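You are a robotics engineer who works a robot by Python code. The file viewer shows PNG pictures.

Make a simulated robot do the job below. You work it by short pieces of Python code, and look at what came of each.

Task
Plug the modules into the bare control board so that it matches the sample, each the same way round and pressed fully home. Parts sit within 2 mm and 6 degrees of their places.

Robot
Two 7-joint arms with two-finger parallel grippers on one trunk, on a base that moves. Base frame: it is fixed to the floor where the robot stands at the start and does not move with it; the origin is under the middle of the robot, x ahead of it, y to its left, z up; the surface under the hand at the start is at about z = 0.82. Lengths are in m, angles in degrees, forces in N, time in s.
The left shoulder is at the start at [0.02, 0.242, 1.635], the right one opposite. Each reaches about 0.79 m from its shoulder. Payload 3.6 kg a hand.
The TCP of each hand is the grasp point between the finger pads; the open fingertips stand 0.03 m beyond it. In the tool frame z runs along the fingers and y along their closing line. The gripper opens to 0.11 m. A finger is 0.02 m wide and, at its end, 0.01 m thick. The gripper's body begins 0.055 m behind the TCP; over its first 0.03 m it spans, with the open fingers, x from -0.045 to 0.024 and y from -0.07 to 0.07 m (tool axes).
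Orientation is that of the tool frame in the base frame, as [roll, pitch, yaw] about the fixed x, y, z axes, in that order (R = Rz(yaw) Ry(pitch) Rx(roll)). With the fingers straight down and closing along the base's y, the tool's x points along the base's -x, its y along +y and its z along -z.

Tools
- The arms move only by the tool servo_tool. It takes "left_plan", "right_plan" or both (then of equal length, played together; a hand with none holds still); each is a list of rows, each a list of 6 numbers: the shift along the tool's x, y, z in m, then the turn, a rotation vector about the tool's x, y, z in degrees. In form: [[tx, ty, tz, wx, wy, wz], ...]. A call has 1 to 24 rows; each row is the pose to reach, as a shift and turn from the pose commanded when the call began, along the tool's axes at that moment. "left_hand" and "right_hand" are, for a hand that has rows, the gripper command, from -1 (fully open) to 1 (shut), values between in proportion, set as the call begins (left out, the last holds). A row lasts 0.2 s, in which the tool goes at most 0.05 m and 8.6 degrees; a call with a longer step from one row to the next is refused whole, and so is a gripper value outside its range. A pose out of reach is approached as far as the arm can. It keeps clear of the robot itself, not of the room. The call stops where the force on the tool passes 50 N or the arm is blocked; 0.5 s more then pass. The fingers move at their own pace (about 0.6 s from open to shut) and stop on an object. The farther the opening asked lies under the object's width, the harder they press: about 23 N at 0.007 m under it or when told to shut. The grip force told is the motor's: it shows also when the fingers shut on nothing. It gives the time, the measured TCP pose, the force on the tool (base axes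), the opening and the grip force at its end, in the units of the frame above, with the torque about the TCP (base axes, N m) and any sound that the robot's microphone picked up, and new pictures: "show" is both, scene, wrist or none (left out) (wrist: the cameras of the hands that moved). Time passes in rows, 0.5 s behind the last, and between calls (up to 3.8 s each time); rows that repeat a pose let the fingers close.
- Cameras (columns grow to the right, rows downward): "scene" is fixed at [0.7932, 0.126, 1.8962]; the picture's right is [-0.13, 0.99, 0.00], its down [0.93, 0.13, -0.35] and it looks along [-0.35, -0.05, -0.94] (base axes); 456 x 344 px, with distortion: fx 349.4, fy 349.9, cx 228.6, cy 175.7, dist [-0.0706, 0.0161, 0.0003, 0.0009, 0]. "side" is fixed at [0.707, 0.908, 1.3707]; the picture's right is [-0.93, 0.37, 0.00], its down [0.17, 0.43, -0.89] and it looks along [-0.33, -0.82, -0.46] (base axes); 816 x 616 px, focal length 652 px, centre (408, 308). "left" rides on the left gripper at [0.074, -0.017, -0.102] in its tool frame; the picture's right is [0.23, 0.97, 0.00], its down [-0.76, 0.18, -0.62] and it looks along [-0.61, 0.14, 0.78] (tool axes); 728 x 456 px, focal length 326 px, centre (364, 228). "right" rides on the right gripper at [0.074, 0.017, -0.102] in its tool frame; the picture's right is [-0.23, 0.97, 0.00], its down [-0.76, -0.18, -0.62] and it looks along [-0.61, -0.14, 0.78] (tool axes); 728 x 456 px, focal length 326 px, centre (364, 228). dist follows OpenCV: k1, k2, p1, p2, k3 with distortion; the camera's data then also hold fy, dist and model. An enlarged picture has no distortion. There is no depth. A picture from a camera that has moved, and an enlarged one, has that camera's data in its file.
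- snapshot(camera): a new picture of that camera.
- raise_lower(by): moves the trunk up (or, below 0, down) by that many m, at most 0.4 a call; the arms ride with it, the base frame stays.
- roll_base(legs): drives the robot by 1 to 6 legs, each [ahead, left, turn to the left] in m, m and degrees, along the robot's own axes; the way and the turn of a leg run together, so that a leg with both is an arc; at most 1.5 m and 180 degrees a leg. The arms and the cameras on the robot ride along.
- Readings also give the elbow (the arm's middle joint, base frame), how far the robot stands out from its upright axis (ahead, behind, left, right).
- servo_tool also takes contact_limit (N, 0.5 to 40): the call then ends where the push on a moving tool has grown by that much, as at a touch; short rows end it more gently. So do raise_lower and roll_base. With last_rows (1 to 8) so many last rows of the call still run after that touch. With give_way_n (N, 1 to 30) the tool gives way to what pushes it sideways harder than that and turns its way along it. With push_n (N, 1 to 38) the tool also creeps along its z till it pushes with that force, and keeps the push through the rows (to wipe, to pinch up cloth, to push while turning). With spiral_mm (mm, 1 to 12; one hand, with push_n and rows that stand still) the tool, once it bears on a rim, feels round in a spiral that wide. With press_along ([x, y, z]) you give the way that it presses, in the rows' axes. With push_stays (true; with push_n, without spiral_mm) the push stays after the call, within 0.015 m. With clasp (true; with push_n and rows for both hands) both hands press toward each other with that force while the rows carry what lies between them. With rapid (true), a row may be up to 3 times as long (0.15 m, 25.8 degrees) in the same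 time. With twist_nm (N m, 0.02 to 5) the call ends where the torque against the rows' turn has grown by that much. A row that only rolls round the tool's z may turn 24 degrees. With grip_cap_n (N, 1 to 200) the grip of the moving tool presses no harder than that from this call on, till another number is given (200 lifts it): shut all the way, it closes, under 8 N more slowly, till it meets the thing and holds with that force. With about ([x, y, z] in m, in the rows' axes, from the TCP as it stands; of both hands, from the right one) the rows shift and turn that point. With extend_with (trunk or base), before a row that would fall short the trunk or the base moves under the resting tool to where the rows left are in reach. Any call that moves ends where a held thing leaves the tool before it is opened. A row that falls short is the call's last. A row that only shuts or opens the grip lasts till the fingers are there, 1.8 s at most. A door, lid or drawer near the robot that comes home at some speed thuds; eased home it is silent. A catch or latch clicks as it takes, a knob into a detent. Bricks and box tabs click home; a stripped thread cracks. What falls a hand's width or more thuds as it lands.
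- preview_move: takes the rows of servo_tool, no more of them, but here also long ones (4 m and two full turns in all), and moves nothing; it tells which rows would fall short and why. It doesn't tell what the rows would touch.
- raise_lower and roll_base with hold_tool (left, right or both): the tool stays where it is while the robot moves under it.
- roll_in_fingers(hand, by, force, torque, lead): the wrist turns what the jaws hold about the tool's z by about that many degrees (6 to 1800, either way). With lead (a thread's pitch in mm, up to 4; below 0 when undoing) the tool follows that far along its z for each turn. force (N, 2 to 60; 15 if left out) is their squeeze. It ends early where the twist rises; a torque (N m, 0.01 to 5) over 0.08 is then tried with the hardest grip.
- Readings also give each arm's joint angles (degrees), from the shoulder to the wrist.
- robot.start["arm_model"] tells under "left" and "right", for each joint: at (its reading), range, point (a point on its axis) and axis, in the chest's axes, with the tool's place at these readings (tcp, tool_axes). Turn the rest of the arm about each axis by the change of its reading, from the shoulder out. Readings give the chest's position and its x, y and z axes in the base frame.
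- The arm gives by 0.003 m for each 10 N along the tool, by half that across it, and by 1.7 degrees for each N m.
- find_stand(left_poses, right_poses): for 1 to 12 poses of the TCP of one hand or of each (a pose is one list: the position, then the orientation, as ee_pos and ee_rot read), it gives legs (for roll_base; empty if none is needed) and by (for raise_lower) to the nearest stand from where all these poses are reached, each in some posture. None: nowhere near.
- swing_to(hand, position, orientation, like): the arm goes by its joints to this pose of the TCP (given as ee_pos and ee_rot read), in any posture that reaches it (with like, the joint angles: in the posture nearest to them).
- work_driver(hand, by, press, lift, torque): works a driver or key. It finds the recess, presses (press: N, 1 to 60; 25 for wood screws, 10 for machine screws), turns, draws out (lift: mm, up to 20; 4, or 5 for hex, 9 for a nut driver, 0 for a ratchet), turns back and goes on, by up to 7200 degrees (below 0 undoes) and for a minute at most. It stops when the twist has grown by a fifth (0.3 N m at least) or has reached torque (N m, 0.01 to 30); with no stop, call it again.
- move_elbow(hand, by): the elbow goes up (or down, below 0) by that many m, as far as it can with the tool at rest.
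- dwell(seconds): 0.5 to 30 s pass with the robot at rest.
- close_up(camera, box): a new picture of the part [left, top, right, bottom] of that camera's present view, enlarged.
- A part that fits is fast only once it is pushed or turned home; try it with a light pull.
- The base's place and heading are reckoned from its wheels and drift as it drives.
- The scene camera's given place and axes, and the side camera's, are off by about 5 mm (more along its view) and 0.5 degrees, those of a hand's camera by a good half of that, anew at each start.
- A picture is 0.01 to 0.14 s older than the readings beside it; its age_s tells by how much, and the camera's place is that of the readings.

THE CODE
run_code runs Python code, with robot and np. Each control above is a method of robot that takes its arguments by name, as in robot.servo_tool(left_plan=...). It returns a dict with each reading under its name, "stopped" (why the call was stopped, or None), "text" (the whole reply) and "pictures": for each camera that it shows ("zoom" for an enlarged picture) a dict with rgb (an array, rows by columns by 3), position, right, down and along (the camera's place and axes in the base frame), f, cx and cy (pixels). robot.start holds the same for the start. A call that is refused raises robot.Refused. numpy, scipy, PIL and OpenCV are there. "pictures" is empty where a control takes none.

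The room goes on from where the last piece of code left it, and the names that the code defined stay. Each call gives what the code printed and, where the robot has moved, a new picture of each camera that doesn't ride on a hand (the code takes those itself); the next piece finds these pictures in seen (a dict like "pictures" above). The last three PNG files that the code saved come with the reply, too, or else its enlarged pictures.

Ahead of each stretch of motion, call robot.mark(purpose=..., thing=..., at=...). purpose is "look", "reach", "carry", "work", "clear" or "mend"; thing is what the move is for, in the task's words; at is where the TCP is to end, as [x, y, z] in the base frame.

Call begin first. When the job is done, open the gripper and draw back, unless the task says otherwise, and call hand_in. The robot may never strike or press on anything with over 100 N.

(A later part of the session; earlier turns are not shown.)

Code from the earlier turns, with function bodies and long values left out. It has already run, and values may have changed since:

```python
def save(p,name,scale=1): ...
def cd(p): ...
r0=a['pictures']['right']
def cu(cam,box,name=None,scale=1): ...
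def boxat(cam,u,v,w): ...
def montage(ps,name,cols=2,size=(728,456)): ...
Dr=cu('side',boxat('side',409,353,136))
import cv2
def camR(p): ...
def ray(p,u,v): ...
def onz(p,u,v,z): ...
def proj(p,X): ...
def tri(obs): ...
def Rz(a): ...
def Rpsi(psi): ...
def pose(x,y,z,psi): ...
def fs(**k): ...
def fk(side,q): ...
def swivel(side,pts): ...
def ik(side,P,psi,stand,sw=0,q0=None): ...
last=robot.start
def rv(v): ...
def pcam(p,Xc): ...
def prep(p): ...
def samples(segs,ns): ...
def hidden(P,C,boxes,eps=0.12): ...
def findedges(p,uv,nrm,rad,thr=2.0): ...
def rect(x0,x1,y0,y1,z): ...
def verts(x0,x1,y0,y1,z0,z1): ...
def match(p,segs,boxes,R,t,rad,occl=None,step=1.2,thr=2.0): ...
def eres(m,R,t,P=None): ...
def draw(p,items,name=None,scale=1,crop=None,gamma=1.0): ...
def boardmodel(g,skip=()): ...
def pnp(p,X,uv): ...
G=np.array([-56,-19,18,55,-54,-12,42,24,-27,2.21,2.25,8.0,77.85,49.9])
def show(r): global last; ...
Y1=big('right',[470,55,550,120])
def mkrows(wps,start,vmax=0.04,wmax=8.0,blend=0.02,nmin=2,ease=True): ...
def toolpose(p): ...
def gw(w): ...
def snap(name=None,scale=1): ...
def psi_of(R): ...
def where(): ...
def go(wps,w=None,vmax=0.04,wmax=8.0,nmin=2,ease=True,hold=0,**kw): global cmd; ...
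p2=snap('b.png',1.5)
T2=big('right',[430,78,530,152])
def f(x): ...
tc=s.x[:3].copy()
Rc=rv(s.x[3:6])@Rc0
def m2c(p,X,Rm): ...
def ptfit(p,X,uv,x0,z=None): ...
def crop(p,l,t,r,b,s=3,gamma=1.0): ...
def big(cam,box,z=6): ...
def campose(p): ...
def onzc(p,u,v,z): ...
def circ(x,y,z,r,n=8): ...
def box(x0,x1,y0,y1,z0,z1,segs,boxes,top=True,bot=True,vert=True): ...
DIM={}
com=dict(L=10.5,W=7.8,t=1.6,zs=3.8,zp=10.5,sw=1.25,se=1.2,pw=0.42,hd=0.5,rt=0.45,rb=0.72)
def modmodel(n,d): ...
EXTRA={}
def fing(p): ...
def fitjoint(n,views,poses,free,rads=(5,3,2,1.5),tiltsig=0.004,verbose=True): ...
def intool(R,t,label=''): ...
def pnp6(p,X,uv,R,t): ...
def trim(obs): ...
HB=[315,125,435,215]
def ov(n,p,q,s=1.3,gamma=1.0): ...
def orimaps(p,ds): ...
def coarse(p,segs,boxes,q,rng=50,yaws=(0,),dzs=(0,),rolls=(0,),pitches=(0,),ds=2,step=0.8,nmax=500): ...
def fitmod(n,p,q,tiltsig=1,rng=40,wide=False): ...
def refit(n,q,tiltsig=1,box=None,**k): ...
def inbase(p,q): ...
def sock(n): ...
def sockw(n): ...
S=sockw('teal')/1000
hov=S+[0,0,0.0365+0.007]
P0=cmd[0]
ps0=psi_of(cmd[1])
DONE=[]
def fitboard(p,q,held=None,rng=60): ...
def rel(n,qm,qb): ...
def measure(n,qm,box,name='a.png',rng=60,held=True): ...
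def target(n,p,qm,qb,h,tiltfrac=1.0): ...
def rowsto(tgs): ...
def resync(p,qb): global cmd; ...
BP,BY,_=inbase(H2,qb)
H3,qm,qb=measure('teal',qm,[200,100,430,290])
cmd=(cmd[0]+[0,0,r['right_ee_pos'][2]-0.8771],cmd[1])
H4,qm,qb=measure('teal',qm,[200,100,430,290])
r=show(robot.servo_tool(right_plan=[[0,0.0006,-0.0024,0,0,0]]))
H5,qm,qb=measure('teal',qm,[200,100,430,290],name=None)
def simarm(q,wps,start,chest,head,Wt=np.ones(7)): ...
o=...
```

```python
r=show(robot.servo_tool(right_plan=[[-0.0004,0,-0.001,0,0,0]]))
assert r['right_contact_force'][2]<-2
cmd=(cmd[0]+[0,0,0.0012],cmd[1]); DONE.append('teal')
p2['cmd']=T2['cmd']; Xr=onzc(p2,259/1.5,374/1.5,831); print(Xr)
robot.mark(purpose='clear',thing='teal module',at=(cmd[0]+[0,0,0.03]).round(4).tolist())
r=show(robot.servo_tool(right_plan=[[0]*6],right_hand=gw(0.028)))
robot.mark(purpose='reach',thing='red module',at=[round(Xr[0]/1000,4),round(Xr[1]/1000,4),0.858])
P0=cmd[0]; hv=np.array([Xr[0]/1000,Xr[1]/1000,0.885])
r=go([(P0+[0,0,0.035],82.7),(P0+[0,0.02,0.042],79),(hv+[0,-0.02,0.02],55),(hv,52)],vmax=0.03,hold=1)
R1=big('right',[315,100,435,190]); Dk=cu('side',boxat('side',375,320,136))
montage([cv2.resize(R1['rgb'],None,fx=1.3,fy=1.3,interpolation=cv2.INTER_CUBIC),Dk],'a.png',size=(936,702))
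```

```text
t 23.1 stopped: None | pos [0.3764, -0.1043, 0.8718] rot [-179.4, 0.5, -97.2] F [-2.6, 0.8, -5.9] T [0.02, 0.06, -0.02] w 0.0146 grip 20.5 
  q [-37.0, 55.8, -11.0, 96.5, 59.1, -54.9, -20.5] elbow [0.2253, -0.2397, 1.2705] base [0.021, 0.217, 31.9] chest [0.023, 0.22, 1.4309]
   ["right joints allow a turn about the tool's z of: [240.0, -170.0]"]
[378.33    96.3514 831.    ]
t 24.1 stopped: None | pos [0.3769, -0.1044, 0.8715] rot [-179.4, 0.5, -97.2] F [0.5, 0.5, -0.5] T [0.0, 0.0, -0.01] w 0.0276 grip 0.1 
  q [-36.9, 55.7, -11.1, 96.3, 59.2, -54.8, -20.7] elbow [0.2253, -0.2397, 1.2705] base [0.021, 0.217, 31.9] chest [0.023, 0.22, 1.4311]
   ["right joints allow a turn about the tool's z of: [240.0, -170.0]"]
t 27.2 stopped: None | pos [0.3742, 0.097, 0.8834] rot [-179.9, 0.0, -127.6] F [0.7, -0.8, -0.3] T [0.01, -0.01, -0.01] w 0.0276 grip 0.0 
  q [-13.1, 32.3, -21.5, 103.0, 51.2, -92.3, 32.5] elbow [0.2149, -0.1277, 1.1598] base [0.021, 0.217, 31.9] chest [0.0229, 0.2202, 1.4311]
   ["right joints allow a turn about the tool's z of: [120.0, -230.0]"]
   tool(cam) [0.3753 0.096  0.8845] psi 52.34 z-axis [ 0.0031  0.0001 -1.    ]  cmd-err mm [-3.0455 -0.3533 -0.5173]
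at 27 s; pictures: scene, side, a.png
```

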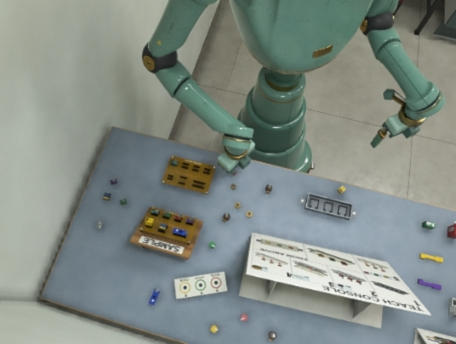

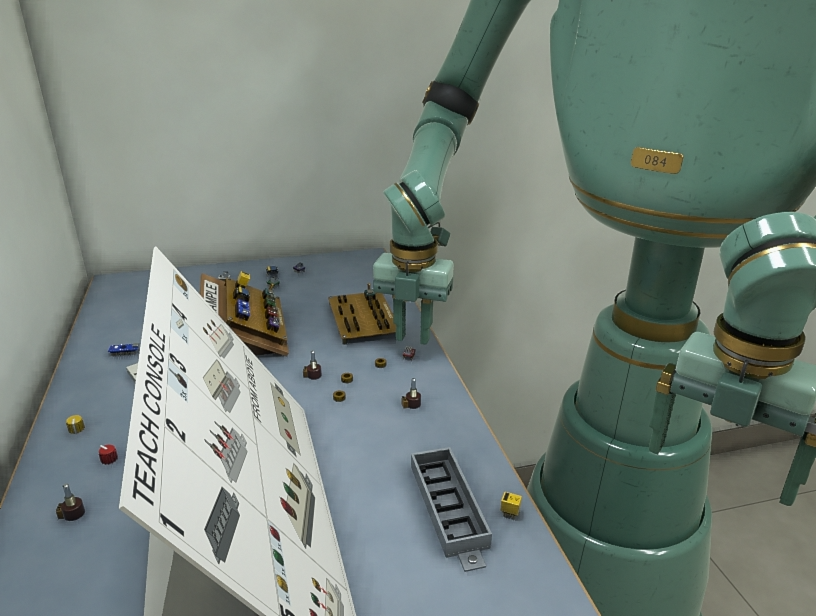

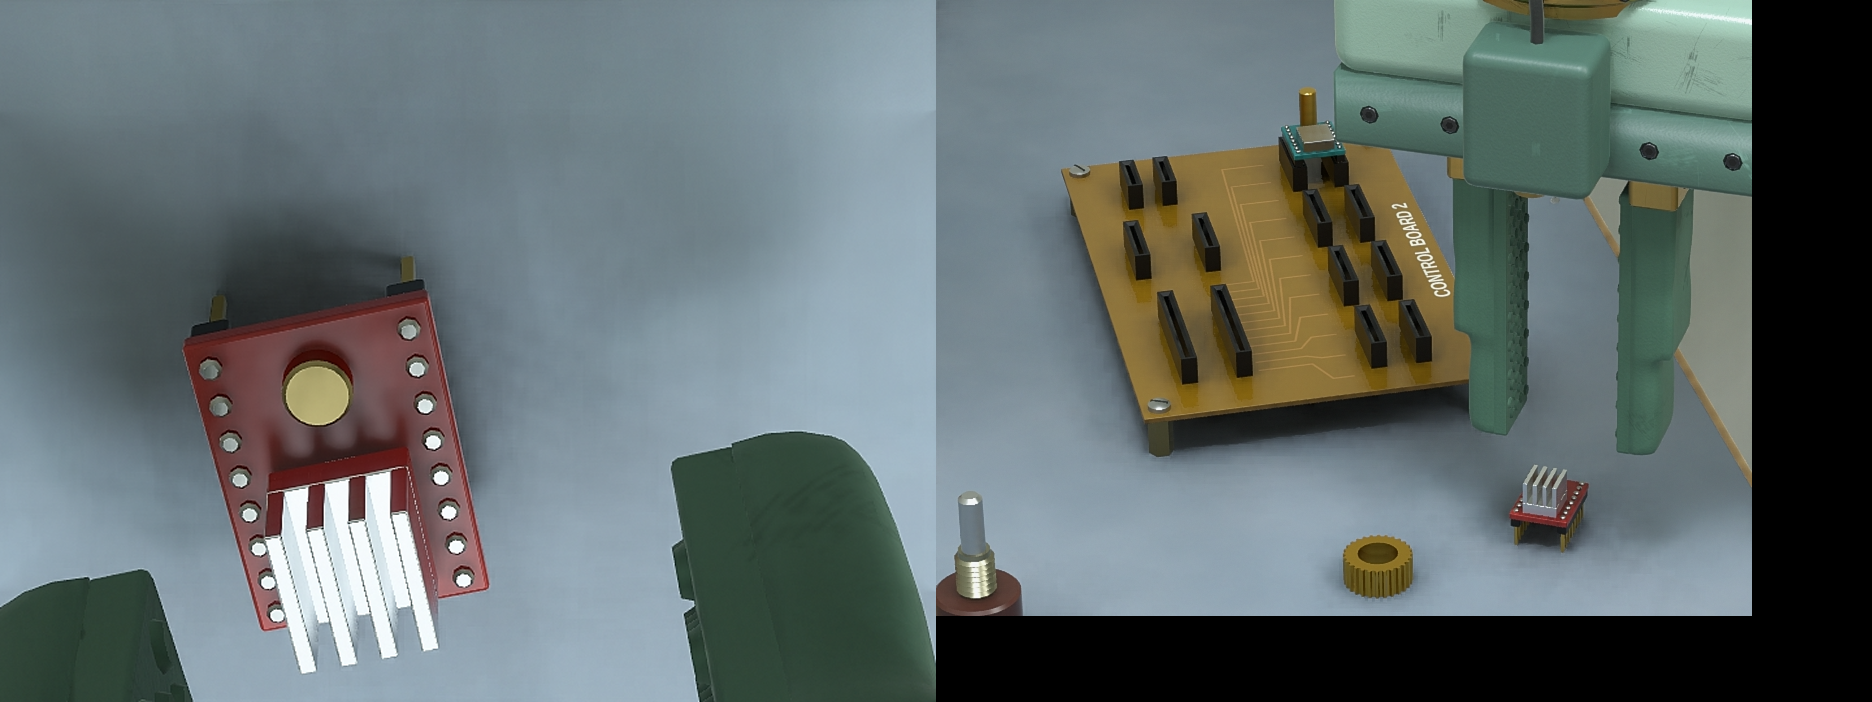

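```python
def stepper(sgn):
    def f(d,segs,boxes):
        segs+=circ(sgn*d['px'],0,d['ph'],d['pr'],12); a,b=sorted([sgn*d['c0'],sgn*d['c1']])
        for k in(-3,-1,1,3): box(a,b,k*d['fy']-d['ft'],k*d['fy']+d['ft'],0,d['ch'],segs,boxes,bot=False,vert=False)
    return f
EXTRA['red']=stepper(1); EXTRA['purple']=stepper(1); EXTRA['green']=stepper(-1)
XC=[(-8.89,-6.35,0.87),(8.89,-6.35,0.87),(-8.89,6.35,0.87),(8.89,6.35,0.87)]
x=ptfit(R1,XC,np.array([(210,369),(277,615),(409,330),(464,580)])/1.3,[378,96,831,52]); qr=m2c(R1,x[:3],Rz(x[3]))
x=ptfit(Dr,[(8.89,-6.35,0.5),(8.89,6.35,0.5),(-8.89,6.35,0.5)],(np.array([(1057,401),(1336,447),(1453,243)])-[840,0])/6+[340,245],[378,96,831,52],z=831); qs=m2c(Dr,[x[0],x[1],831],Rz(x[3]))
a=trim([(R1,qr,(438/1.3,649/1.3)),(Dr,qs,((1298-840)/6+340,272/6+245))]); b=trim([(R1,qr,(408/1.3,512/1.3)),(Dr,qs,((1362-840)/6+340,162/6+245))]); print(a,b)
DIM['red']={k:DIM['teal'][k] for k in com}; DIM['red'].update(px=-6.5,ph=2.0,pr=2.1,c0=b[0],c1=a[0],ch=(a[2]+b[2])/2,fy=1.28,ft=0.5)
(qr,qs),d=fitjoint('red',[R1,Dr],[qr,qs],['L','W','px','pr','c0','c1','ch','fy','ft'],rads=(4,3,2,1.5)); DIM['red']=d; intool(*qr); print(inbase(R1,qr)[:2])
montage([ov('red',R1,qr),draw(Dr,[(*modmodel('red',d),*qs,(0,255,0))],None,5,crop=(340,245,480,375))],'a.png',size=(936,702))
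```

```text
ptfit [381.7234  91.1874 832.2624  50.9473] max res 0.67
ptfit [375.7104  89.5882 827.8672  50.8799] max res 0.15
[8.8841 4.5343 9.063 ] [-0.8941  4.5428  8.9955]
fit red 1675 med 0.25 {'L': 10.38, 'W': 7.81, 'px': -6.66, 'pr': 2.15, 'c0': -1.07, 'c1': 8.9, 'ch': 8.96, 'fy': 1.34, 'ft': 0.45}
 in tool xyz [ 1.48 -5.97 53.56] rpy [-0.   -0.06 -0.96]
(array([382.1278,  91.5085, 831.4358]), 51.044051230426504)
at 27 s; pictures: a.png
```

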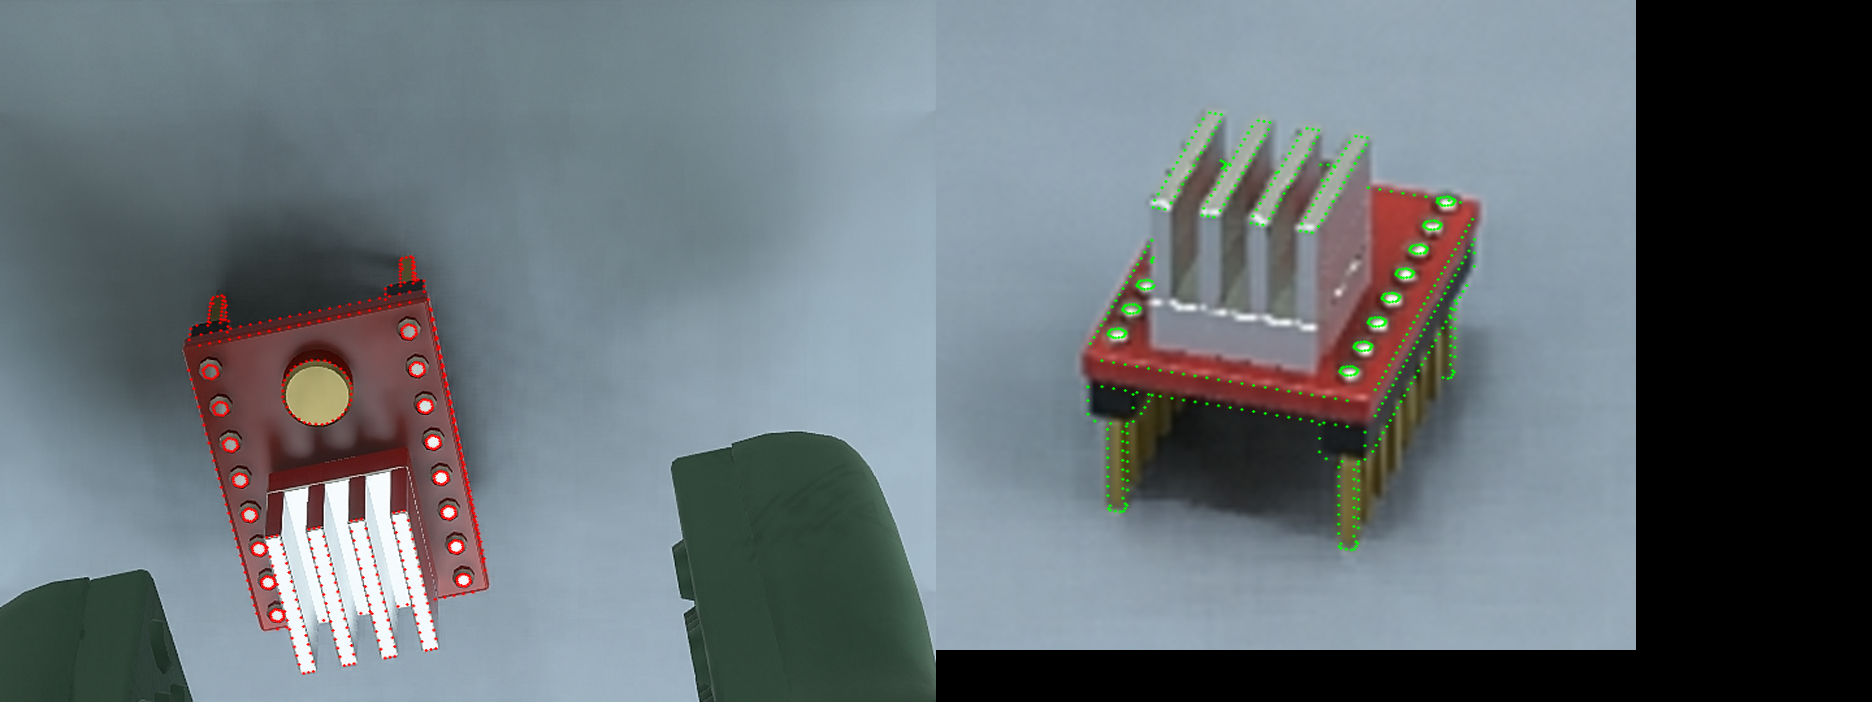

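```python
def descend(n,p,q,flip=False,gz=27.2,via=0.015,box=None):
    X,yw,_=inbase(p,q); gp=(X+[0,0,gz])/1000; ps=yw+(180 if flip else 0)
    robot.mark(purpose='reach',thing=n+' module',at=gp.round(4).tolist())
    go([(gp+[0,0,via],ps),(gp,ps)],vmax=0.012,hold=1)
    p=big('right',box or HB); q=fitmod(n,p,m2c(p,X,Rz(yw)),0.004); return p,q
def close(n,p,q,flip=False,gz=27.2,box=None,ty=0.4,tz=0.6):
    X,yw,_=inbase(p,q); gp=(X+[0,0,gz])/1000; ps=yw+(180 if flip else 0); e=cmd[1].T@(gp-cmd[0])*1000; print('err',e)
    assert np.abs(e).max()<3.5
    if abs(e[1])>ty or abs(e[2])>tz:
        go([(gp,ps)],ease=False,nmin=1,hold=1); p=big('right',box or HB); q=fitmod(n,p,m2c(p,X,Rz(yw)),0.004)
    show(robot.servo_tool(right_plan=[[0]*6],right_hand=1.0,grip_cap_n=6))
    p2_,q2_=refit(n,q,box=box); montage([ov(n,p,q),ov(n,p2_,q2_)],'a.png',size=(int(p['rgb'].shape[1]*1.3),int(p['rgb'].shape[0]*1.3))); return p2_,q2_
R2,q=descend('red',R1,qr)
R3,qm=close('red',R2,q)
```

```text
t 28.3 stopped: None | pos [0.38, 0.0899, 0.8574] rot [-179.9, 0.0, -128.5] F [1.1, 0.2, -0.9] T [0.01, -0.03, 0.01] w 0.0276 grip 0.1 
  q [-11.9, 31.3, -22.3, 96.5, 48.7, -86.2, 29.0] elbow [0.2172, -0.1241, 1.1586] base [0.021, 0.217, 31.9] chest [0.0229, 0.2202, 1.4311]
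   ["right joints allow a turn about the tool's z of: [130.0, -230.0]"]
   tool(cam) [0.3796 0.0911 0.8568] psi 51.32 z-axis [ 0.0011  0.0002 -1.    ]  cmd-err mm [-2.4971 -0.4393 -1.8586]
  coarse 0.4 [0.0, 0.0, 0.0, 0.0, 16.0, 4.0]
fit red 878 med 0.26 {}
red in tool xyz [-0.54  1.13 26.98] rpy [ 0.19 -0.14  0.09]
err [-0.543   1.1291 -0.2206]
t 28.8 stopped: None | pos [0.3783, 0.0914, 0.8567] rot [-179.9, 0.0, -128.5] F [0.5, 0.2, -0.4] T [0.01, 0.03, -0.04] w 0.0276 grip 0.0 
  q [-11.8, 31.1, -22.4, 96.5, 48.6, -86.3, 29.0] elbow [0.2176, -0.1196, 1.1582] base [0.021, 0.217, 31.9] chest [0.0229, 0.2202, 1.4311]
   ["right joints allow a turn about the tool's z of: [120.0, -230.0]"]
   tool(cam) [0.3805 0.0917 0.8584] psi 51.39 z-axis [ 0.004  -0.0005 -1.    ]  cmd-err mm [-1.1219 -0.9731 -0.44  ]
  coarse 0.4 [0.0, 0.0, 0.0, 0.0, 6.0, 0.0]
fit red 878 med 0.27 {}
red in tool xyz [ 0.12  0.47 26.81] rpy [ 0.22 -0.13  0.05]
t 30.2 stopped: None | pos [0.3785, 0.0916, 0.8571] rot [-179.9, -0.1, -128.5] F [-0.3, 0.2, 0.6] T [0.01, 0.01, 0.0] w 0.0154 grip 4.9 
  q [-11.8, 31.1, -22.4, 96.5, 48.8, -86.4, 29.1] elbow [0.2176, -0.1196, 1.1582] base [0.021, 0.217, 31.9] chest [0.023, 0.2202, 1.4311]
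   ["right joints allow a turn about the tool's z of: [120.0, -230.0]"]
  coarse 0.31 [0.0, 0.0, 0.0, 0.0, -6.0, 4.0]
fit red 602 med 0.25 {}
red in tool xyz [ 0.17  0.05 26.37] rpy [-0.93 -0.19 -0.06]
at 30 s; pictures: scene, side, a.png
```

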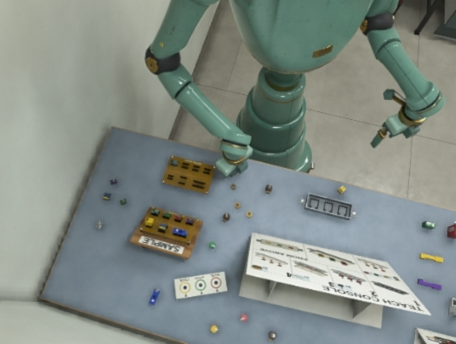

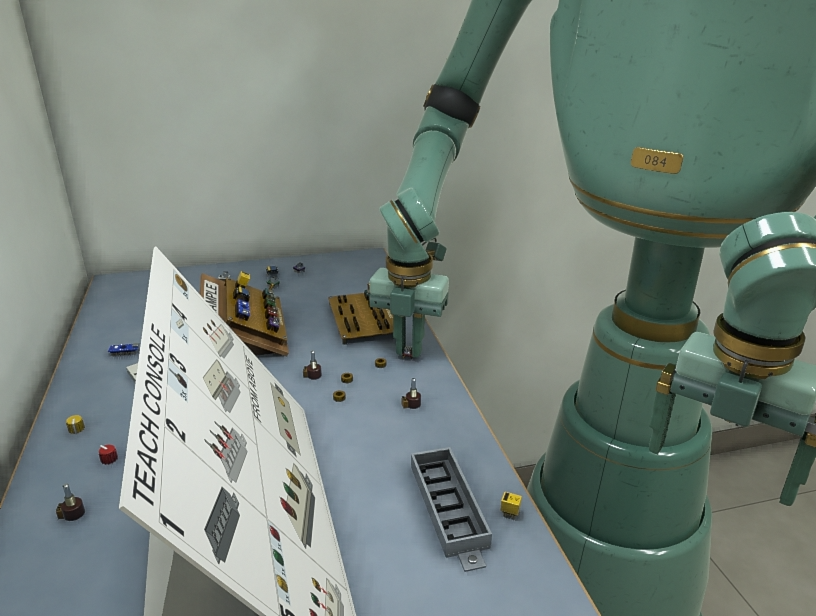

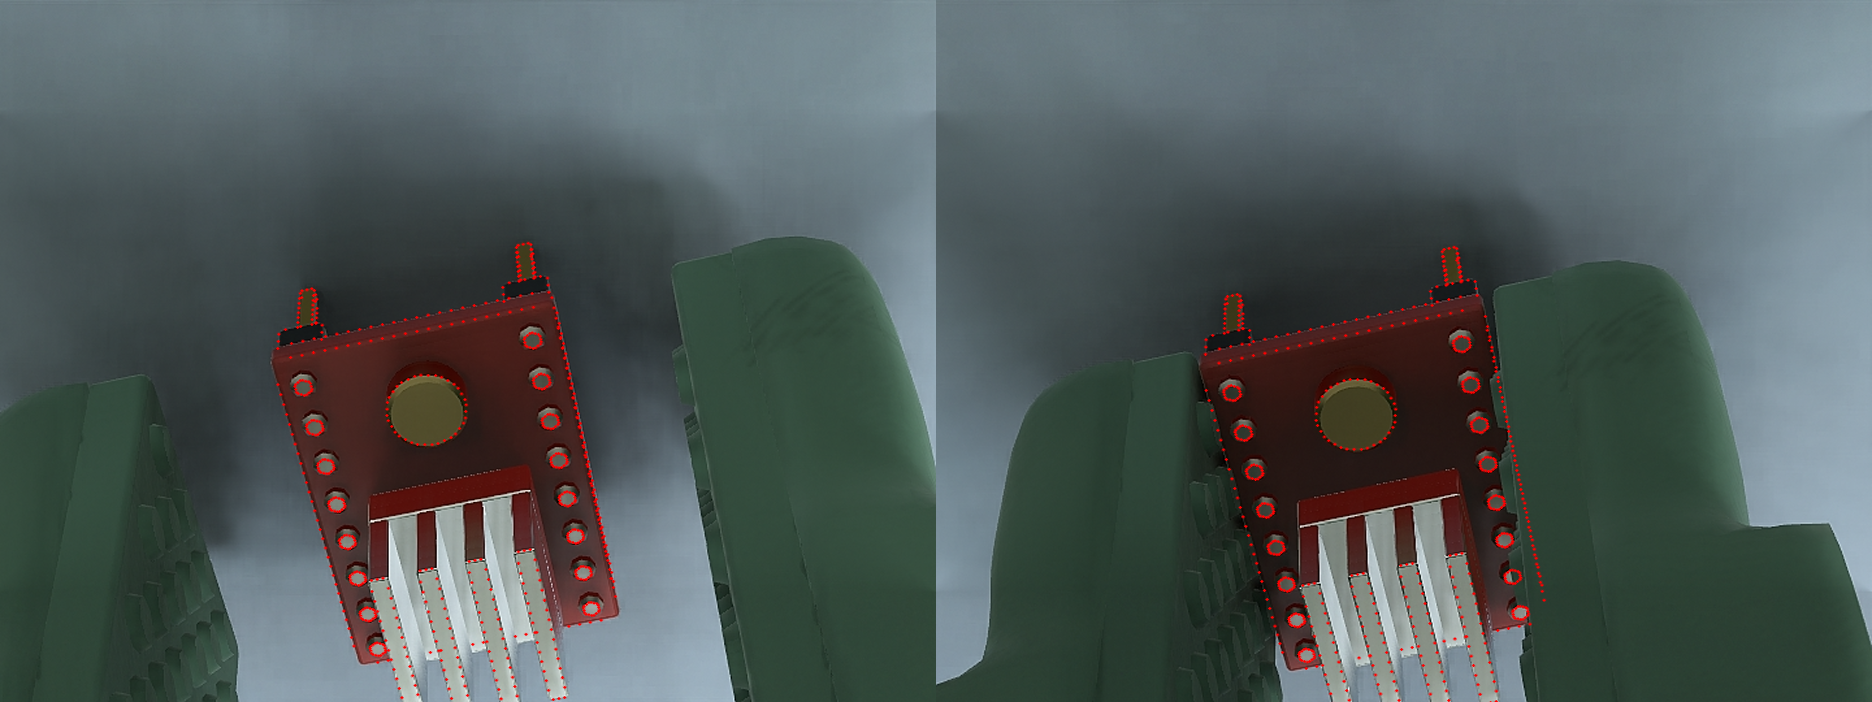

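```python
HB=[315,130,435,230]
def hovertarget(n,qm,h):
    Rm=Rc@qm[0]; tm=tc*1000+Rc@qm[1]; R=Rz(BY)@Rm.T
    return (sockw(n)+[0,0,h]-R@(tm+Rm@[0,0,-DIM[n]['zp']]))/1000,R
def boardbox(margin=4):
    p=dict(r0,cam='right',cmd=cmd); R,t=m2c(p,BP,Rz(BY)); u=pcam(p,np.array([(x,y,-8) for x in(-78,78) for y in(-50,50)])@R.T+t)
    return [max(u[:,0].min()-margin,180),max(u[:,1].min()-margin,30),min(max(u[:,0].max()+margin,420),540),min(max(u[:,1].max()+margin,235),295)]
hv=hovertarget('red',qm,4.5); P0=cmd[0]; ps0=psi_of(cmd[1]); print(hv[0])
robot.mark(purpose='carry',thing='red module',at=(hv[0]-[0,0,0.0107]).round(4).tolist())
r=go([(P0+[0,0,0.025],ps0),(P0+[0,-0.02,0.045],ps0+6),(hv[0]+[0,0,0.018],BY),hv],vmax=0.03,hold=2,grip_cap_n=200,right_hand=1.0)
H1,qm,qb=measure('red',qm,boardbox())
```

```text
[ 0.3905 -0.03    0.8839]
t 32.3 stopped: None | pos [0.3891, -0.0328, 0.8831] rot [178.8, 0.0, -97.4] F [0.1, -0.3, 0.1] T [0.01, 0.0, 0.0] w 0.0145 grip 22.9 
  q [-25.1, 52.2, -17.5, 100.6, 60.1, -69.7, -9.9] elbow [0.242, -0.2133, 1.2399] base [0.021, 0.217, 31.9] chest [0.0229, 0.2202, 1.4315]
   ["right joints allow a turn about the tool's z of: [220.0, -180.0]"]
   tool(cam) [ 0.3873 -0.0321  0.8826] psi 82.49 z-axis [-0.0189  0.005  -0.9998]  cmd-err mm [-3.2018 -2.0283 -1.3628]
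  coarse 0.42 [0.0, 0.0, 0.0, 0.0, 0.0, 0.0]
fit red 529 med 0.26 {}
red in tool xyz [ 0.12  0.05 26.48] rpy [-1.11 -0.05 -0.11]
  coarse 0.47 [0.0, 0.0, 0.0, 0.0, 24.0, 12.0]
board 946 0.47 [410.21 -49.84 843.4 ] [-0.1  -0.06 82.83]
REL red pin tips [-1.03 -1.53  4.23] seat [-1.   -1.52 10.09] top [-0.99 -1.52 14.09] rpy [-0.08  0.2  -0.18]
at 32 s; pictures: scene, side, a.png
```

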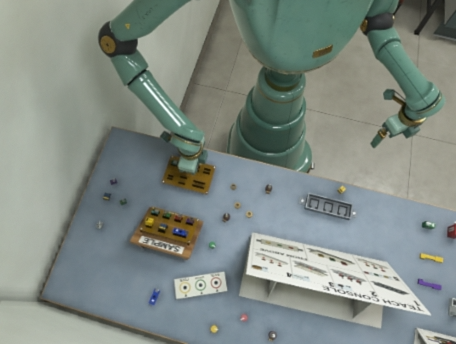

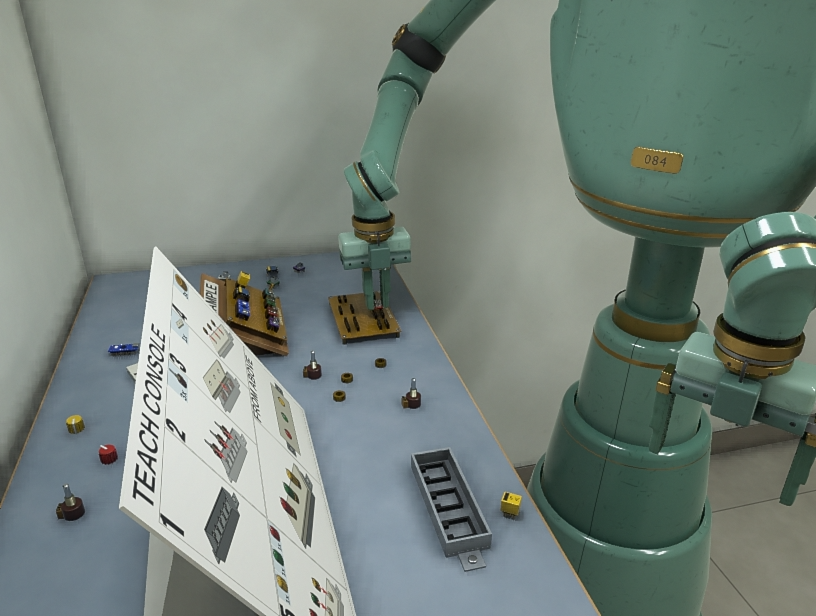

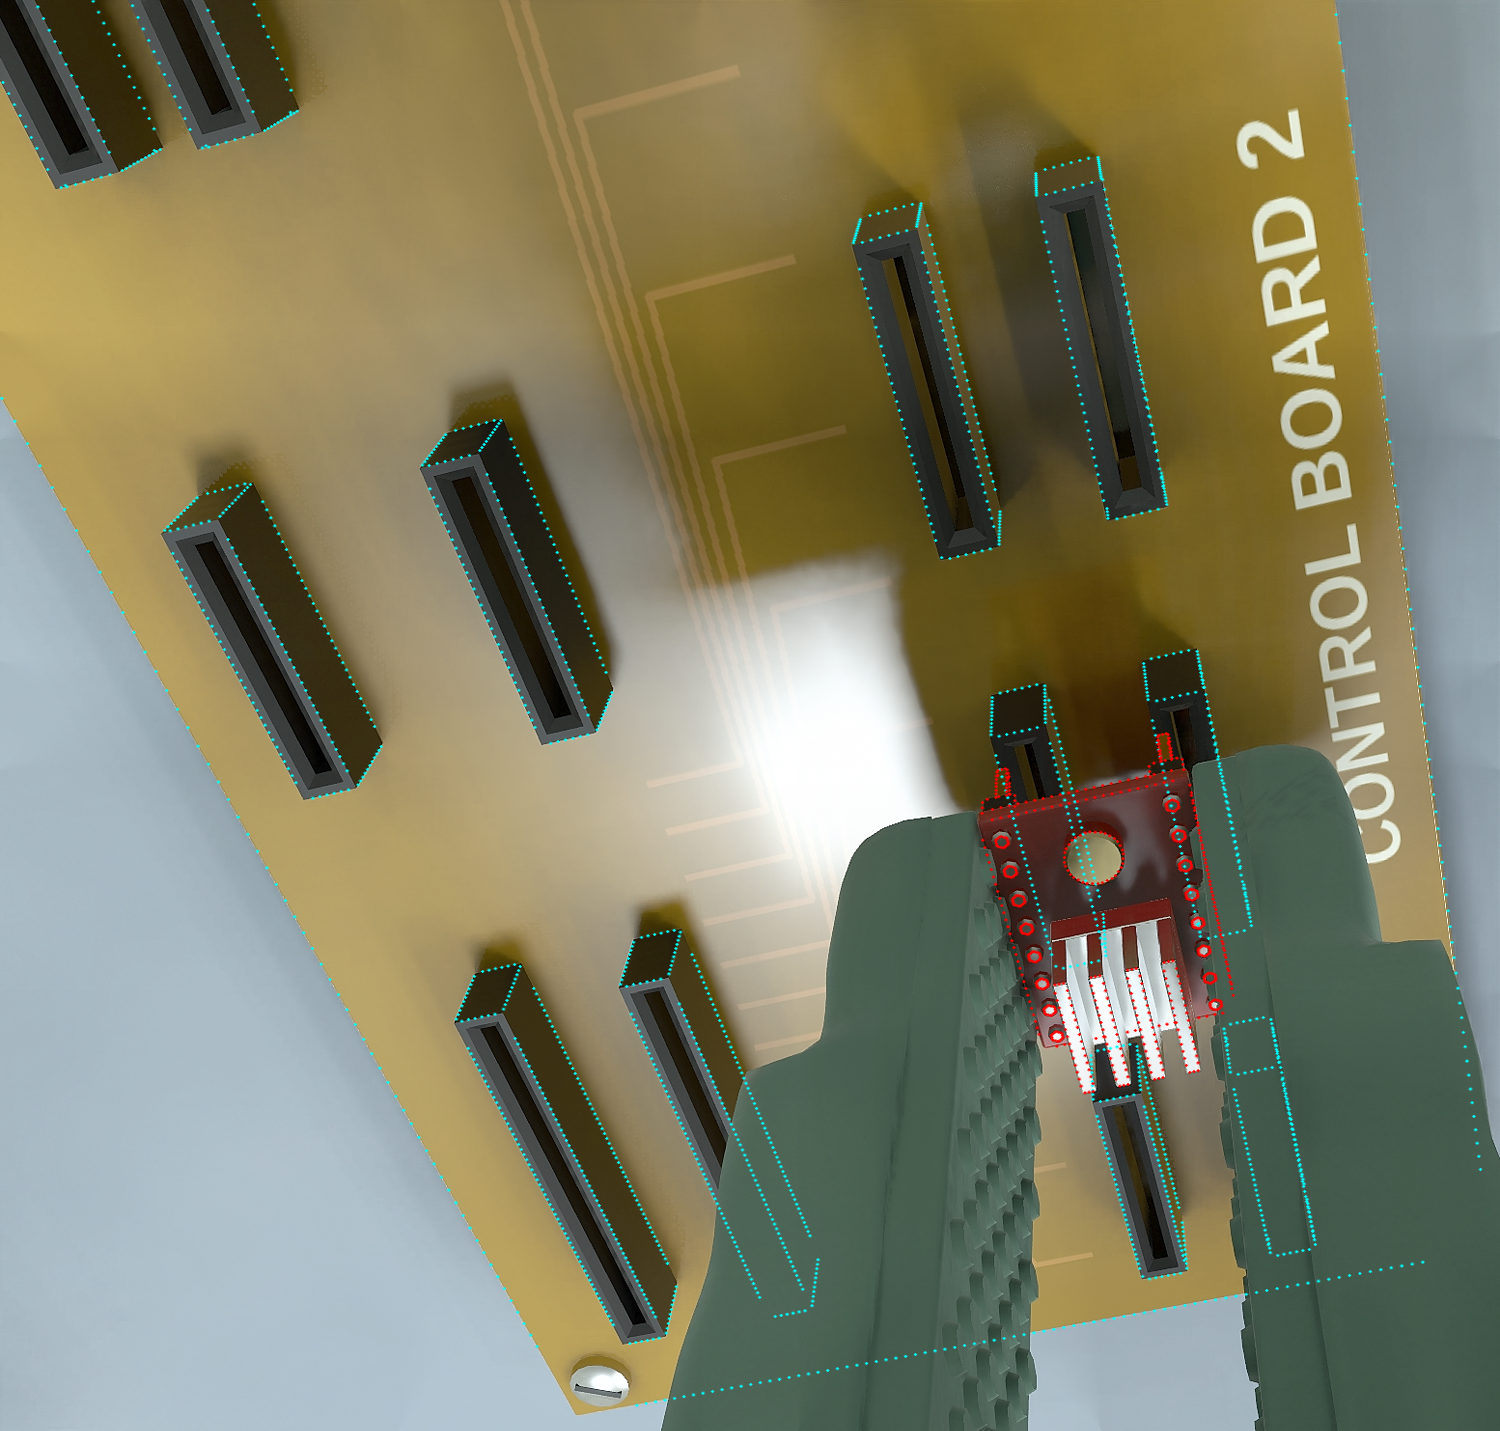

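```python
def enter(n,p,qm,qb,hs=(2.8,1.6,0.6,-0.6,-2,-3.5,-5),name='a.png'):
    global BP,BY,cmd
    BP,BY,_=inbase(p,qb); tgs=[target(n,p,qm,qb,h) for h in hs]
    robot.mark(purpose='work',thing=n+' module',at=target(n,p,qm,qb,-6.2)[0].round(4).tolist())
    r=show(robot.servo_tool(right_plan=rowsto(tgs),contact_limit=4)); cmd=target(n,p,qm,qb,-1.3) if r['stopped'] else tgs[-1]
    p,qm,qb=measure(n,qm,boardbox(),name); resync(p,qb); return p,qm,qb
def press(n,qm,F=18,rows=7,name='a.png'):
    global cmd
    z0=last['right_ee_pos'][2]; f=cmd[1].T@np.array(last['right_contact_force']); sh=[float(np.clip(v/7000,-0.0006,0.0006)) if abs(v)>1.2 else 0. for v in f[:2]]
    r=show(robot.servo_tool(right_plan=[sh+[0,0,0,0]]*rows,push_n=F)); cmd=(cmd[0]+[0,0,r['right_ee_pos'][2]-z0],cmd[1])
    p,qm,qb=measure(n,qm,boardbox(),name); resync(p,qb); return p,qm,qb
def measure(n,qm,box,name='a.png',rng=60):
    p=big('right',box); qm=fitmod(n,p,qm); qb=fitboard(p,m2c(p,BP,Rz(BY)),(n,qm),rng); out=rel(n,qm,qb)
    sg,bx=boardmodel(G,DONE); draw(p,[(sg,bx,*qb,(0,255,255)),(*modmodel(n,DIM[n]),*qm,(255,0,0))],name,min(1.0,1100/p['rgb'].shape[1]),gamma=0.75)
    return p,qm,qb
H2,qm,qb=enter('red',H1,qm,qb)
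tip=rel('red',qm,qb)[2]
if abs(tip[0])<0.6 and abs(tip[1])<0.5 and tip[2]<-0.8: H3,qm,qb=press('red',qm)
```

```text
t 34.2 stopped: stopped in row 7 (right hand): the force on the tool changed by as much as was asked; the commanded pose now lies on the row's line, as far along as the tool got | pos [0.3875, -0.0318, 0.8759] rot [178.8, -0.1, -96.9] F [-0.5, 0.8, 0.7] T [0.0, 0.0, -0.03] w 0.0145 grip 23.3 
  q [-24.4, 51.5, -18.2, 99.6, 59.5, -69.3, -10.7] elbow [0.2396, -0.2101, 1.2337] base [0.021, 0.217, 31.9] chest [0.0227, 0.2203, 1.4315]
   ["right joints allow a turn about the tool's z of: [220.0, -180.0]", "stopped in row 7 (right hand): the force on the tool changed by as much as was asked; the commanded pose now lies on the row's line, as far along as the tool got"]
  coarse 0.4 [0.0, 0.0, 0.0, 0.0, 0.0, 0.0]
fit red 541 med 0.26 {}
red in tool xyz [ 0.13  0.06 26.46] rpy [-1.06 -0.14 -0.1 ]
  coarse 0.44 [0.0, 0.0, 0.0, 0.0, 0.0, -6.0]
board 919 0.32 [410.01 -50.12 843.19] [-0.05 -0.24 82.53]
REL red pin tips [ 0.18 -0.05 -1.15] seat [ 0.19 -0.05  4.72] top [ 0.19 -0.05  8.71] rpy [0.   0.09 0.31]
REL red pin tips [ 0.18 -0.05 -1.15] seat [ 0.19 -0.05  4.72] top [ 0.19 -0.05  8.71] rpy [0.   0.09 0.31]
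t 35.7 stopped: None | pos [0.3869, -0.0318, 0.8715] rot [178.9, -0.1, -96.8] F [-3.3, -2.2, 18.6] T [0.01, 0.03, -0.04] w 0.0145 grip 23.3 
  q [-23.7, 50.7, -18.7, 98.2, 58.9, -68.6, -11.7] elbow [0.2394, -0.2059, 1.234] base [0.0209, 0.217, 31.9] chest [0.0216, 0.2207, 1.4315]
   ["right joints allow a turn about the tool's z of: [230.0, -180.0]", 'heard: snap']
  coarse 0.35 [0.0, 0.0, 0.0, 0.0, 0.0, 0.0]
fit red 457 med 0.23 {}
red in tool xyz [ 0.08  0.03 26.55] rpy [-1.19 -0.12 -0.02]
  coarse 0.42 [0.0, 0.0, 0.0, 0.0, 0.0, 3.0]
board 877 0.27 [410.16 -49.84 844.04] [ 0.11 -0.24 82.44]
REL red pin tips [ 0.16 -0.12 -6.35] seat [ 0.18 -0.1  -0.48] top [ 0.18 -0.07  3.51] rpy [-0.29  0.11  0.48]
at 36 s; pictures: scene, side, a.png
```

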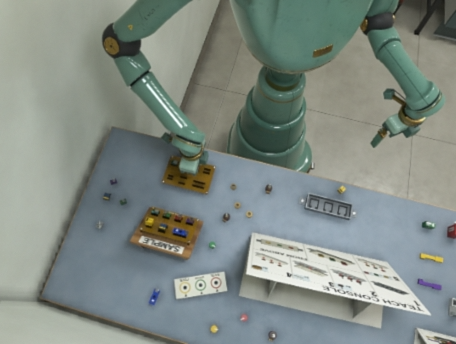

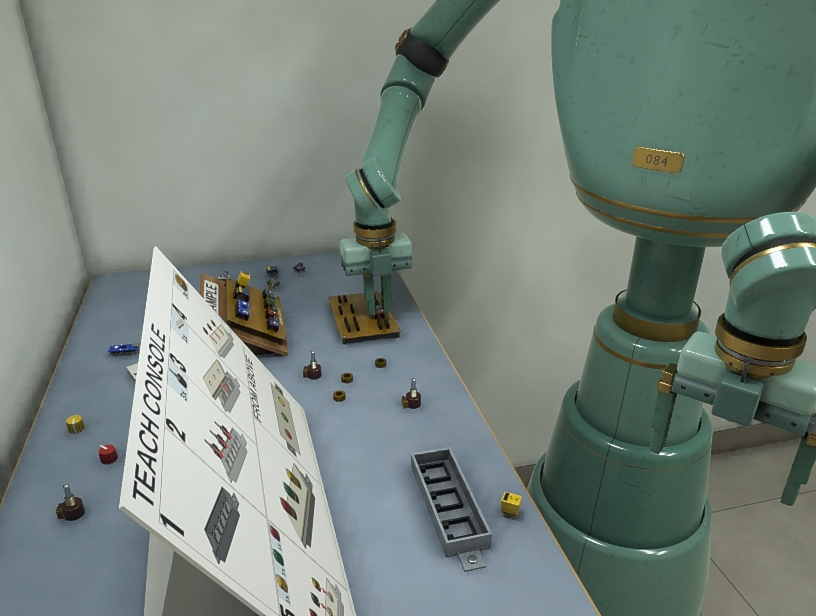

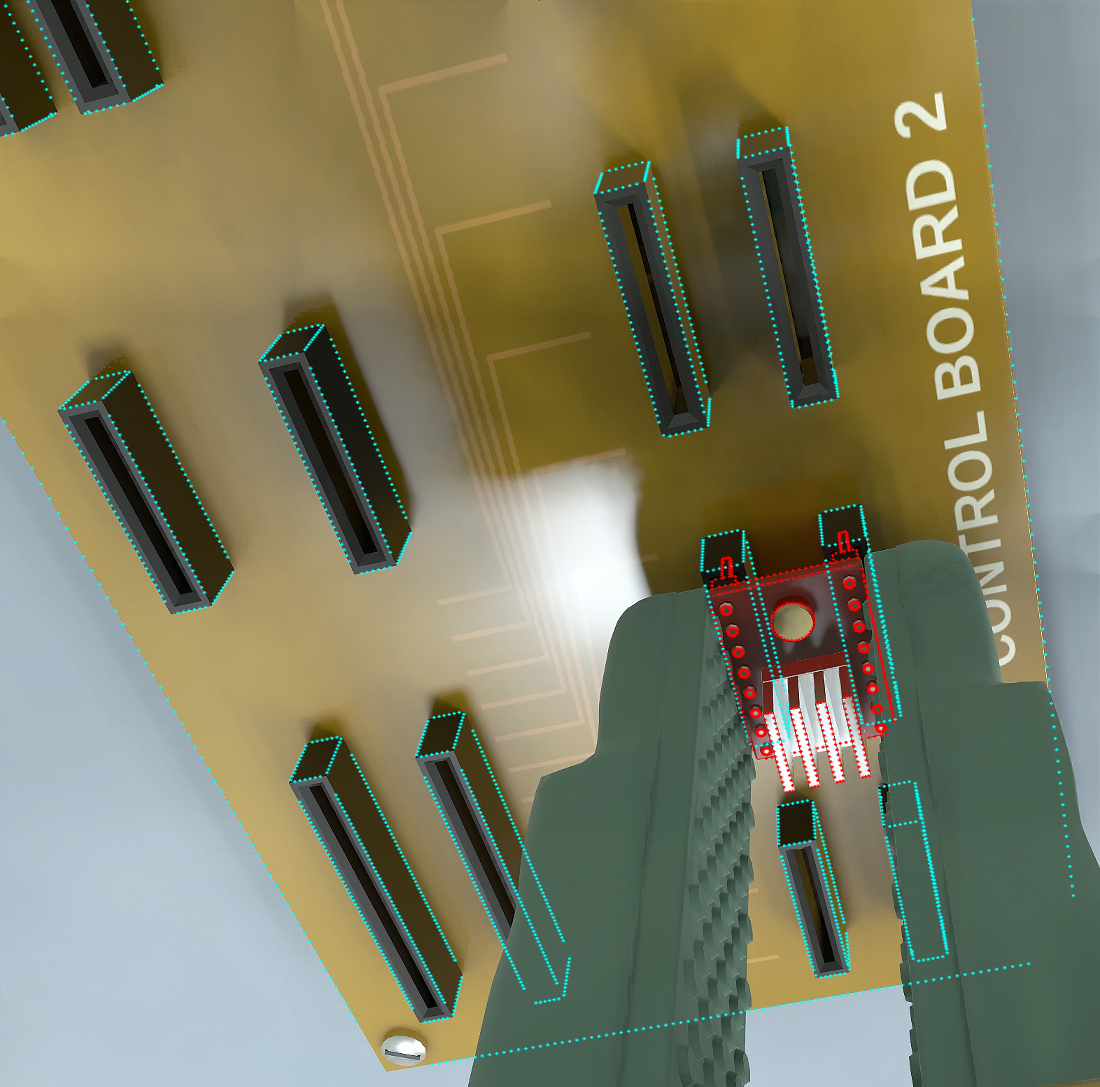

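```python
def pull(n,qm):
    global cmd
    Fz=last['right_contact_force'][2]; d=(Fz+4)/3500
    r=show(robot.servo_tool(right_plan=[[0,0,-d*k,0,0,0] for k in(0.45,0.8,1)]))
    p,qm,qb=measure(n,qm,boardbox(),None); resync(p,qb); cmd=(cmd[0]+[0,0,-r['right_contact_force'][2]/3700],cmd[1]); return p,qm,qb
H4,qm,qb=pull('red',qm)
Xy=onzc(Y1,(510.5-470)*6,(89-55)*6,849)+[2.3,2.3,0]; print(Xy)
save(Y1,'a.png',2)
ch=np.array([0.0227,0.2203,1.4315]); q=last['right_joint angles']; st=cmd
def simleg(nm,wps):
    global q,st
    o=simarm(q,wps,st,ch,31.7); q=o[-1,:7]; st=(np.array(wps[-1][0]),Rpsi(wps[-1][1])); print(nm,o[-1],'min elbow y',o[:,8].min(),'rows',len(o))
simleg('yel',[(cmd[0]+[0,0,0.04],83),((0.395,0.44,0.952),137)]); ch[2]-=0.06; st=(st[0]-[0,0,0.06],st[1])
simleg('yel grasp',[((0.395,0.44,0.864),137)])
simleg('yelS',[((0.395,0.44,0.92),137),((0.43,-0.105,0.92),83),((0.43,-0.105,0.88),83)])
simleg('green',[((0.43,-0.105,0.92),83),((0.52,-0.25,0.92),-50),((0.525,-0.25,0.858),-50)])
simleg('greenS',[((0.525,-0.25,0.92),-50),((0.385,-0.066,0.92),83),((0.385,-0.066,0.873),83)])
simleg('purple',[((0.385,-0.066,0.92),83),((0.465,-0.297,0.92),-49),((0.465,-0.297,0.858),-49)])
simleg('purpleS',[((0.465,-0.297,0.92),-49),((0.394,0.007,0.92),-97),((0.394,0.007,0.873),-97)])
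simleg('disp',[((0.394,0.007,0.92),-97),((0.516,-0.306,0.92),-95),((0.516,-0.306,0.858),-95)])
simleg('dispS',[((0.516,-0.306,0.92),-95),((0.436,-0.065,0.92),-97),((0.436,-0.065,0.873),-97)])
```

```text
t 36.4 stopped: None | pos [0.387, -0.0318, 0.8716] rot [178.9, 0.0, -96.8] F [0.4, -0.2, -3.0] T [0.05, -0.04, 0.01] w 0.0145 grip 23.1 
  q [-23.9, 50.9, -18.7, 98.5, 58.9, -68.6, -11.4] elbow [0.2385, -0.208, 1.2331] base [0.021, 0.2171, 31.9] chest [0.0229, 0.2202, 1.4327]
   ["right joints allow a turn about the tool's z of: [230.0, -180.0]"]
  coarse 0.35 [0.0, 0.0, 0.0, 0.0, 0.0, 0.0]
fit red 462 med 0.22 {}
red in tool xyz [ 0.09  0.03 26.53] rpy [-1.22 -0.09 -0.04]
  coarse 0.45 [0.0, 0.0, 0.0, 0.0, 0.0, 0.0]
board 875 0.28 [410.21 -49.84 843.46] [-0.02 -0.17 82.44]
REL red pin tips [ 0.15 -0.12 -6.31] seat [ 0.16 -0.1  -0.44] top [ 0.16 -0.09  3.55] rpy [-0.2   0.07  0.46]
[400.4452 445.005  849.    ]
yel [  37.      -4.     -52.      57.      58.    -102.     -29.       0.314    0.167    1.195] min elbow y -0.218 rows 15
yel grasp [ 37.     -6.    -54.     49.     55.    -94.    -34.      0.309   0.177   1.138] min elbow y 0.169 rows 3
yelS [-41.     56.      6.    103.     72.    -72.    -23.      0.228  -0.244   1.223] min elbow y -0.254 rows 18
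green [-18.     54.      8.     57.     86.    -74.     67.      0.278  -0.206   1.192] min elbow y -0.258 rows 21
greenS [-42.     56.     -1.    111.     64.    -72.    -11.      0.221  -0.244   1.221] min elbow y -0.261 rows 21
purple [-34.     52.     20.     62.     89.    -69.     59.      0.23   -0.232   1.205] min elbow y -0.265 rows 21
purpleS [-27.     44.     -7.    112.     62.    -90.    176.      0.214  -0.199   1.157] min elbow y -0.263 rows 13
disp [-14.     54.     12.     43.     89.    -73.     97.      0.288  -0.202   1.193] min elbow y -0.253 rows 13
dispS [-31.     52.      0.    103.     70.    -80.    162.      0.232  -0.224   1.193] min elbow y -0.254 rows 11
at 36 s; pictures: scene, side, a.png
```

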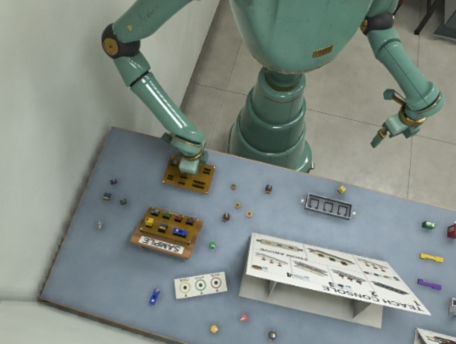

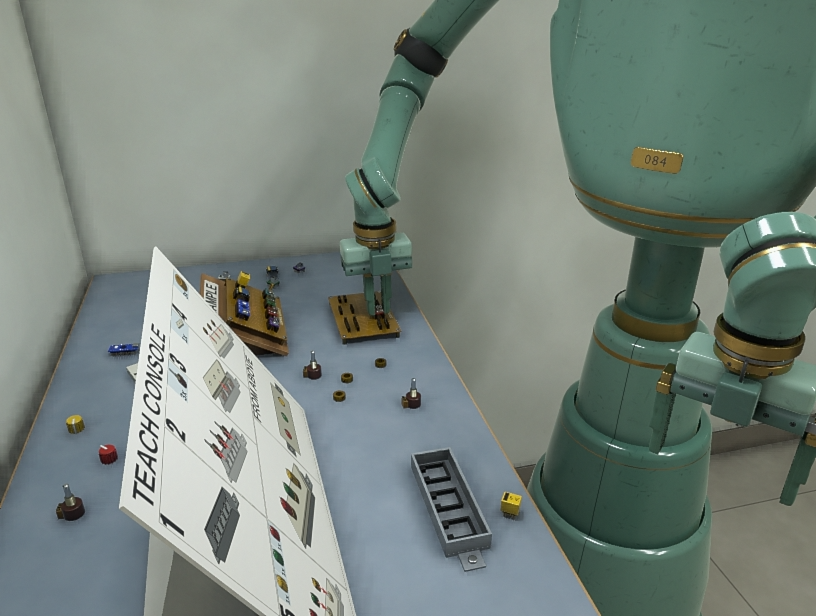

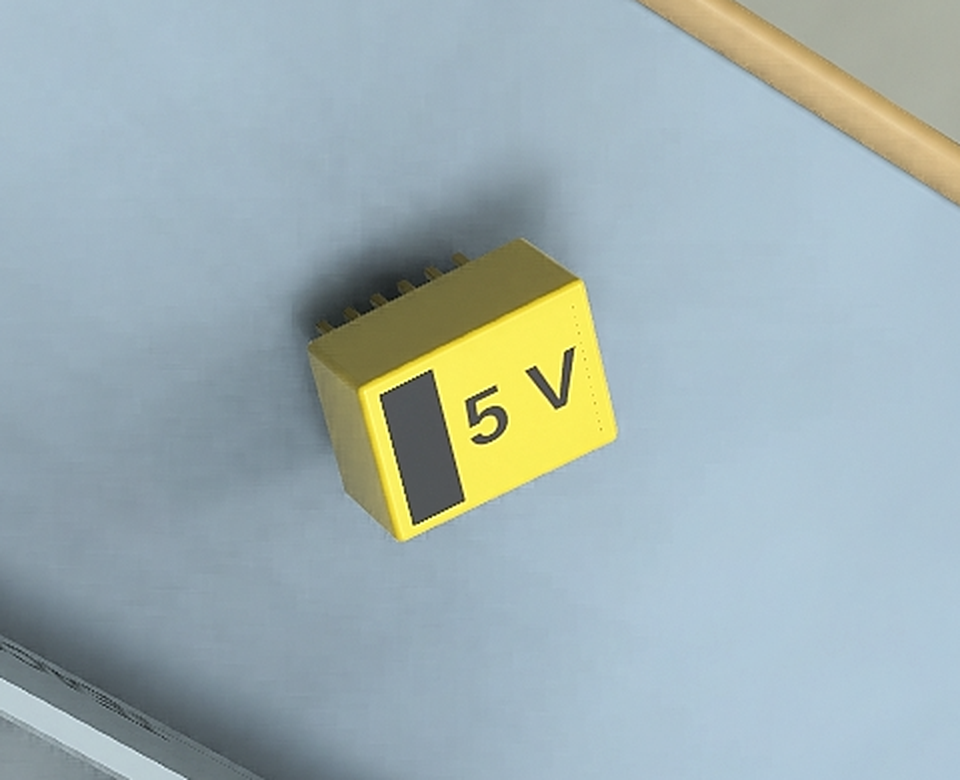

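```python
def release(n,w):
    DONE.append(n); robot.mark(purpose='clear',thing=n+' module',at=(cmd[0]+[0,0,0.035]).round(4).tolist())
    return show(robot.servo_tool(right_plan=[[0]*6],right_hand=gw(w)))
release('red',0.028)
a_,b_=onzc(Y1,180,195,849),onzc(Y1,291,140,849); yy=np.degrees(np.arctan2(*(b_-a_)[[1,0]])); Xy=onzc(Y1,245,207,849)+[2,1.5,0]; print(yy,Xy,np.linalg.norm(b_-a_))
hv=np.array([Xy[0]/1000,Xy[1]/1000,0.955])
robot.mark(purpose='reach',thing='yellow module',at=[round(hv[0],4),round(hv[1],4),0.865])
P0=cmd[0]
r=go([(P0+[0,0,0.03],83),(P0+[0,0.03,0.06],86),(hv,yy)])
r=show(robot.raise_lower(by=-0.062)); cmd=(cmd[0]+[0,0,-0.062],cmd[1]); where()
Y2=big('right',[315,100,435,200]); Dk=cu('side',boxat('side',375,320,136))
montage([cv2.resize(Y2['rgb'],None,fx=1.3,fy=1.3,interpolation=cv2.INTER_CUBIC),Dk],'a.png',size=(936,780))
```

```text
t 37.0 stopped: None | pos [0.3877, -0.0329, 0.8734] rot [178.9, 0.0, -96.8] F [0.9, 0.3, 0.2] T [0.03, -0.01, 0.04] w 0.0276 grip 0.1 
  q [-24.1, 51.1, -18.6, 98.6, 59.1, -68.5, -11.5] elbow [0.2367, -0.2074, 1.2391] base [0.021, 0.217, 31.9] chest [0.0229, 0.2202, 1.4329]
   ["right joints allow a turn about the tool's z of: [230.0, -180.0]"]
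136.85508883591257 [400.4703 444.8427 849.    ] 19.365048615902392
t 40.6 stopped: None | pos [0.399, 0.4425, 0.9537] rot [180.0, 0.0, -43.1] F [-0.4, -0.6, 0.3] T [0.03, 0.02, -0.02] w 0.0276 grip 0.0 
  q [38.9, -3.8, -52.6, 55.9, 59.1, -101.8, -29.6] elbow [0.3156, 0.1717, 1.1989] base [0.021, 0.217, 31.9] chest [0.0228, 0.2205, 1.4324]
   ["right joints allow a turn about the tool's z of: [110.0, -150.0]"]
   tool(cam) [0.3997 0.4422 0.9537] psi 136.9 z-axis [-0.0018  0.0002 -1.    ]  cmd-err mm [-0.7686 -2.6424 -1.3085]
t 41.9 stopped: None | pos [0.3983, 0.4413, 0.8909] rot [-179.9, 0.1, -43.2] F [-0.8, -0.6, -1.0] T [-0.03, 0.01, 0.02] w 0.0276 grip 0.0 
  q [35.0, -6.1, -44.3, 58.6, 52.1, -105.6, -31.4] elbow [0.2992, 0.1742, 1.1216] base [0.021, 0.217, 31.9] chest [0.0275, 0.2249, 1.3699]
   tool(cam) [0.3983 0.4419 0.8922] psi 136.95 z-axis [-0.0013  0.0036 -1.    ]  cmd-err mm [-2.1778 -2.939  -0.8165]
at 42 s; pictures: scene, side, a.png
```

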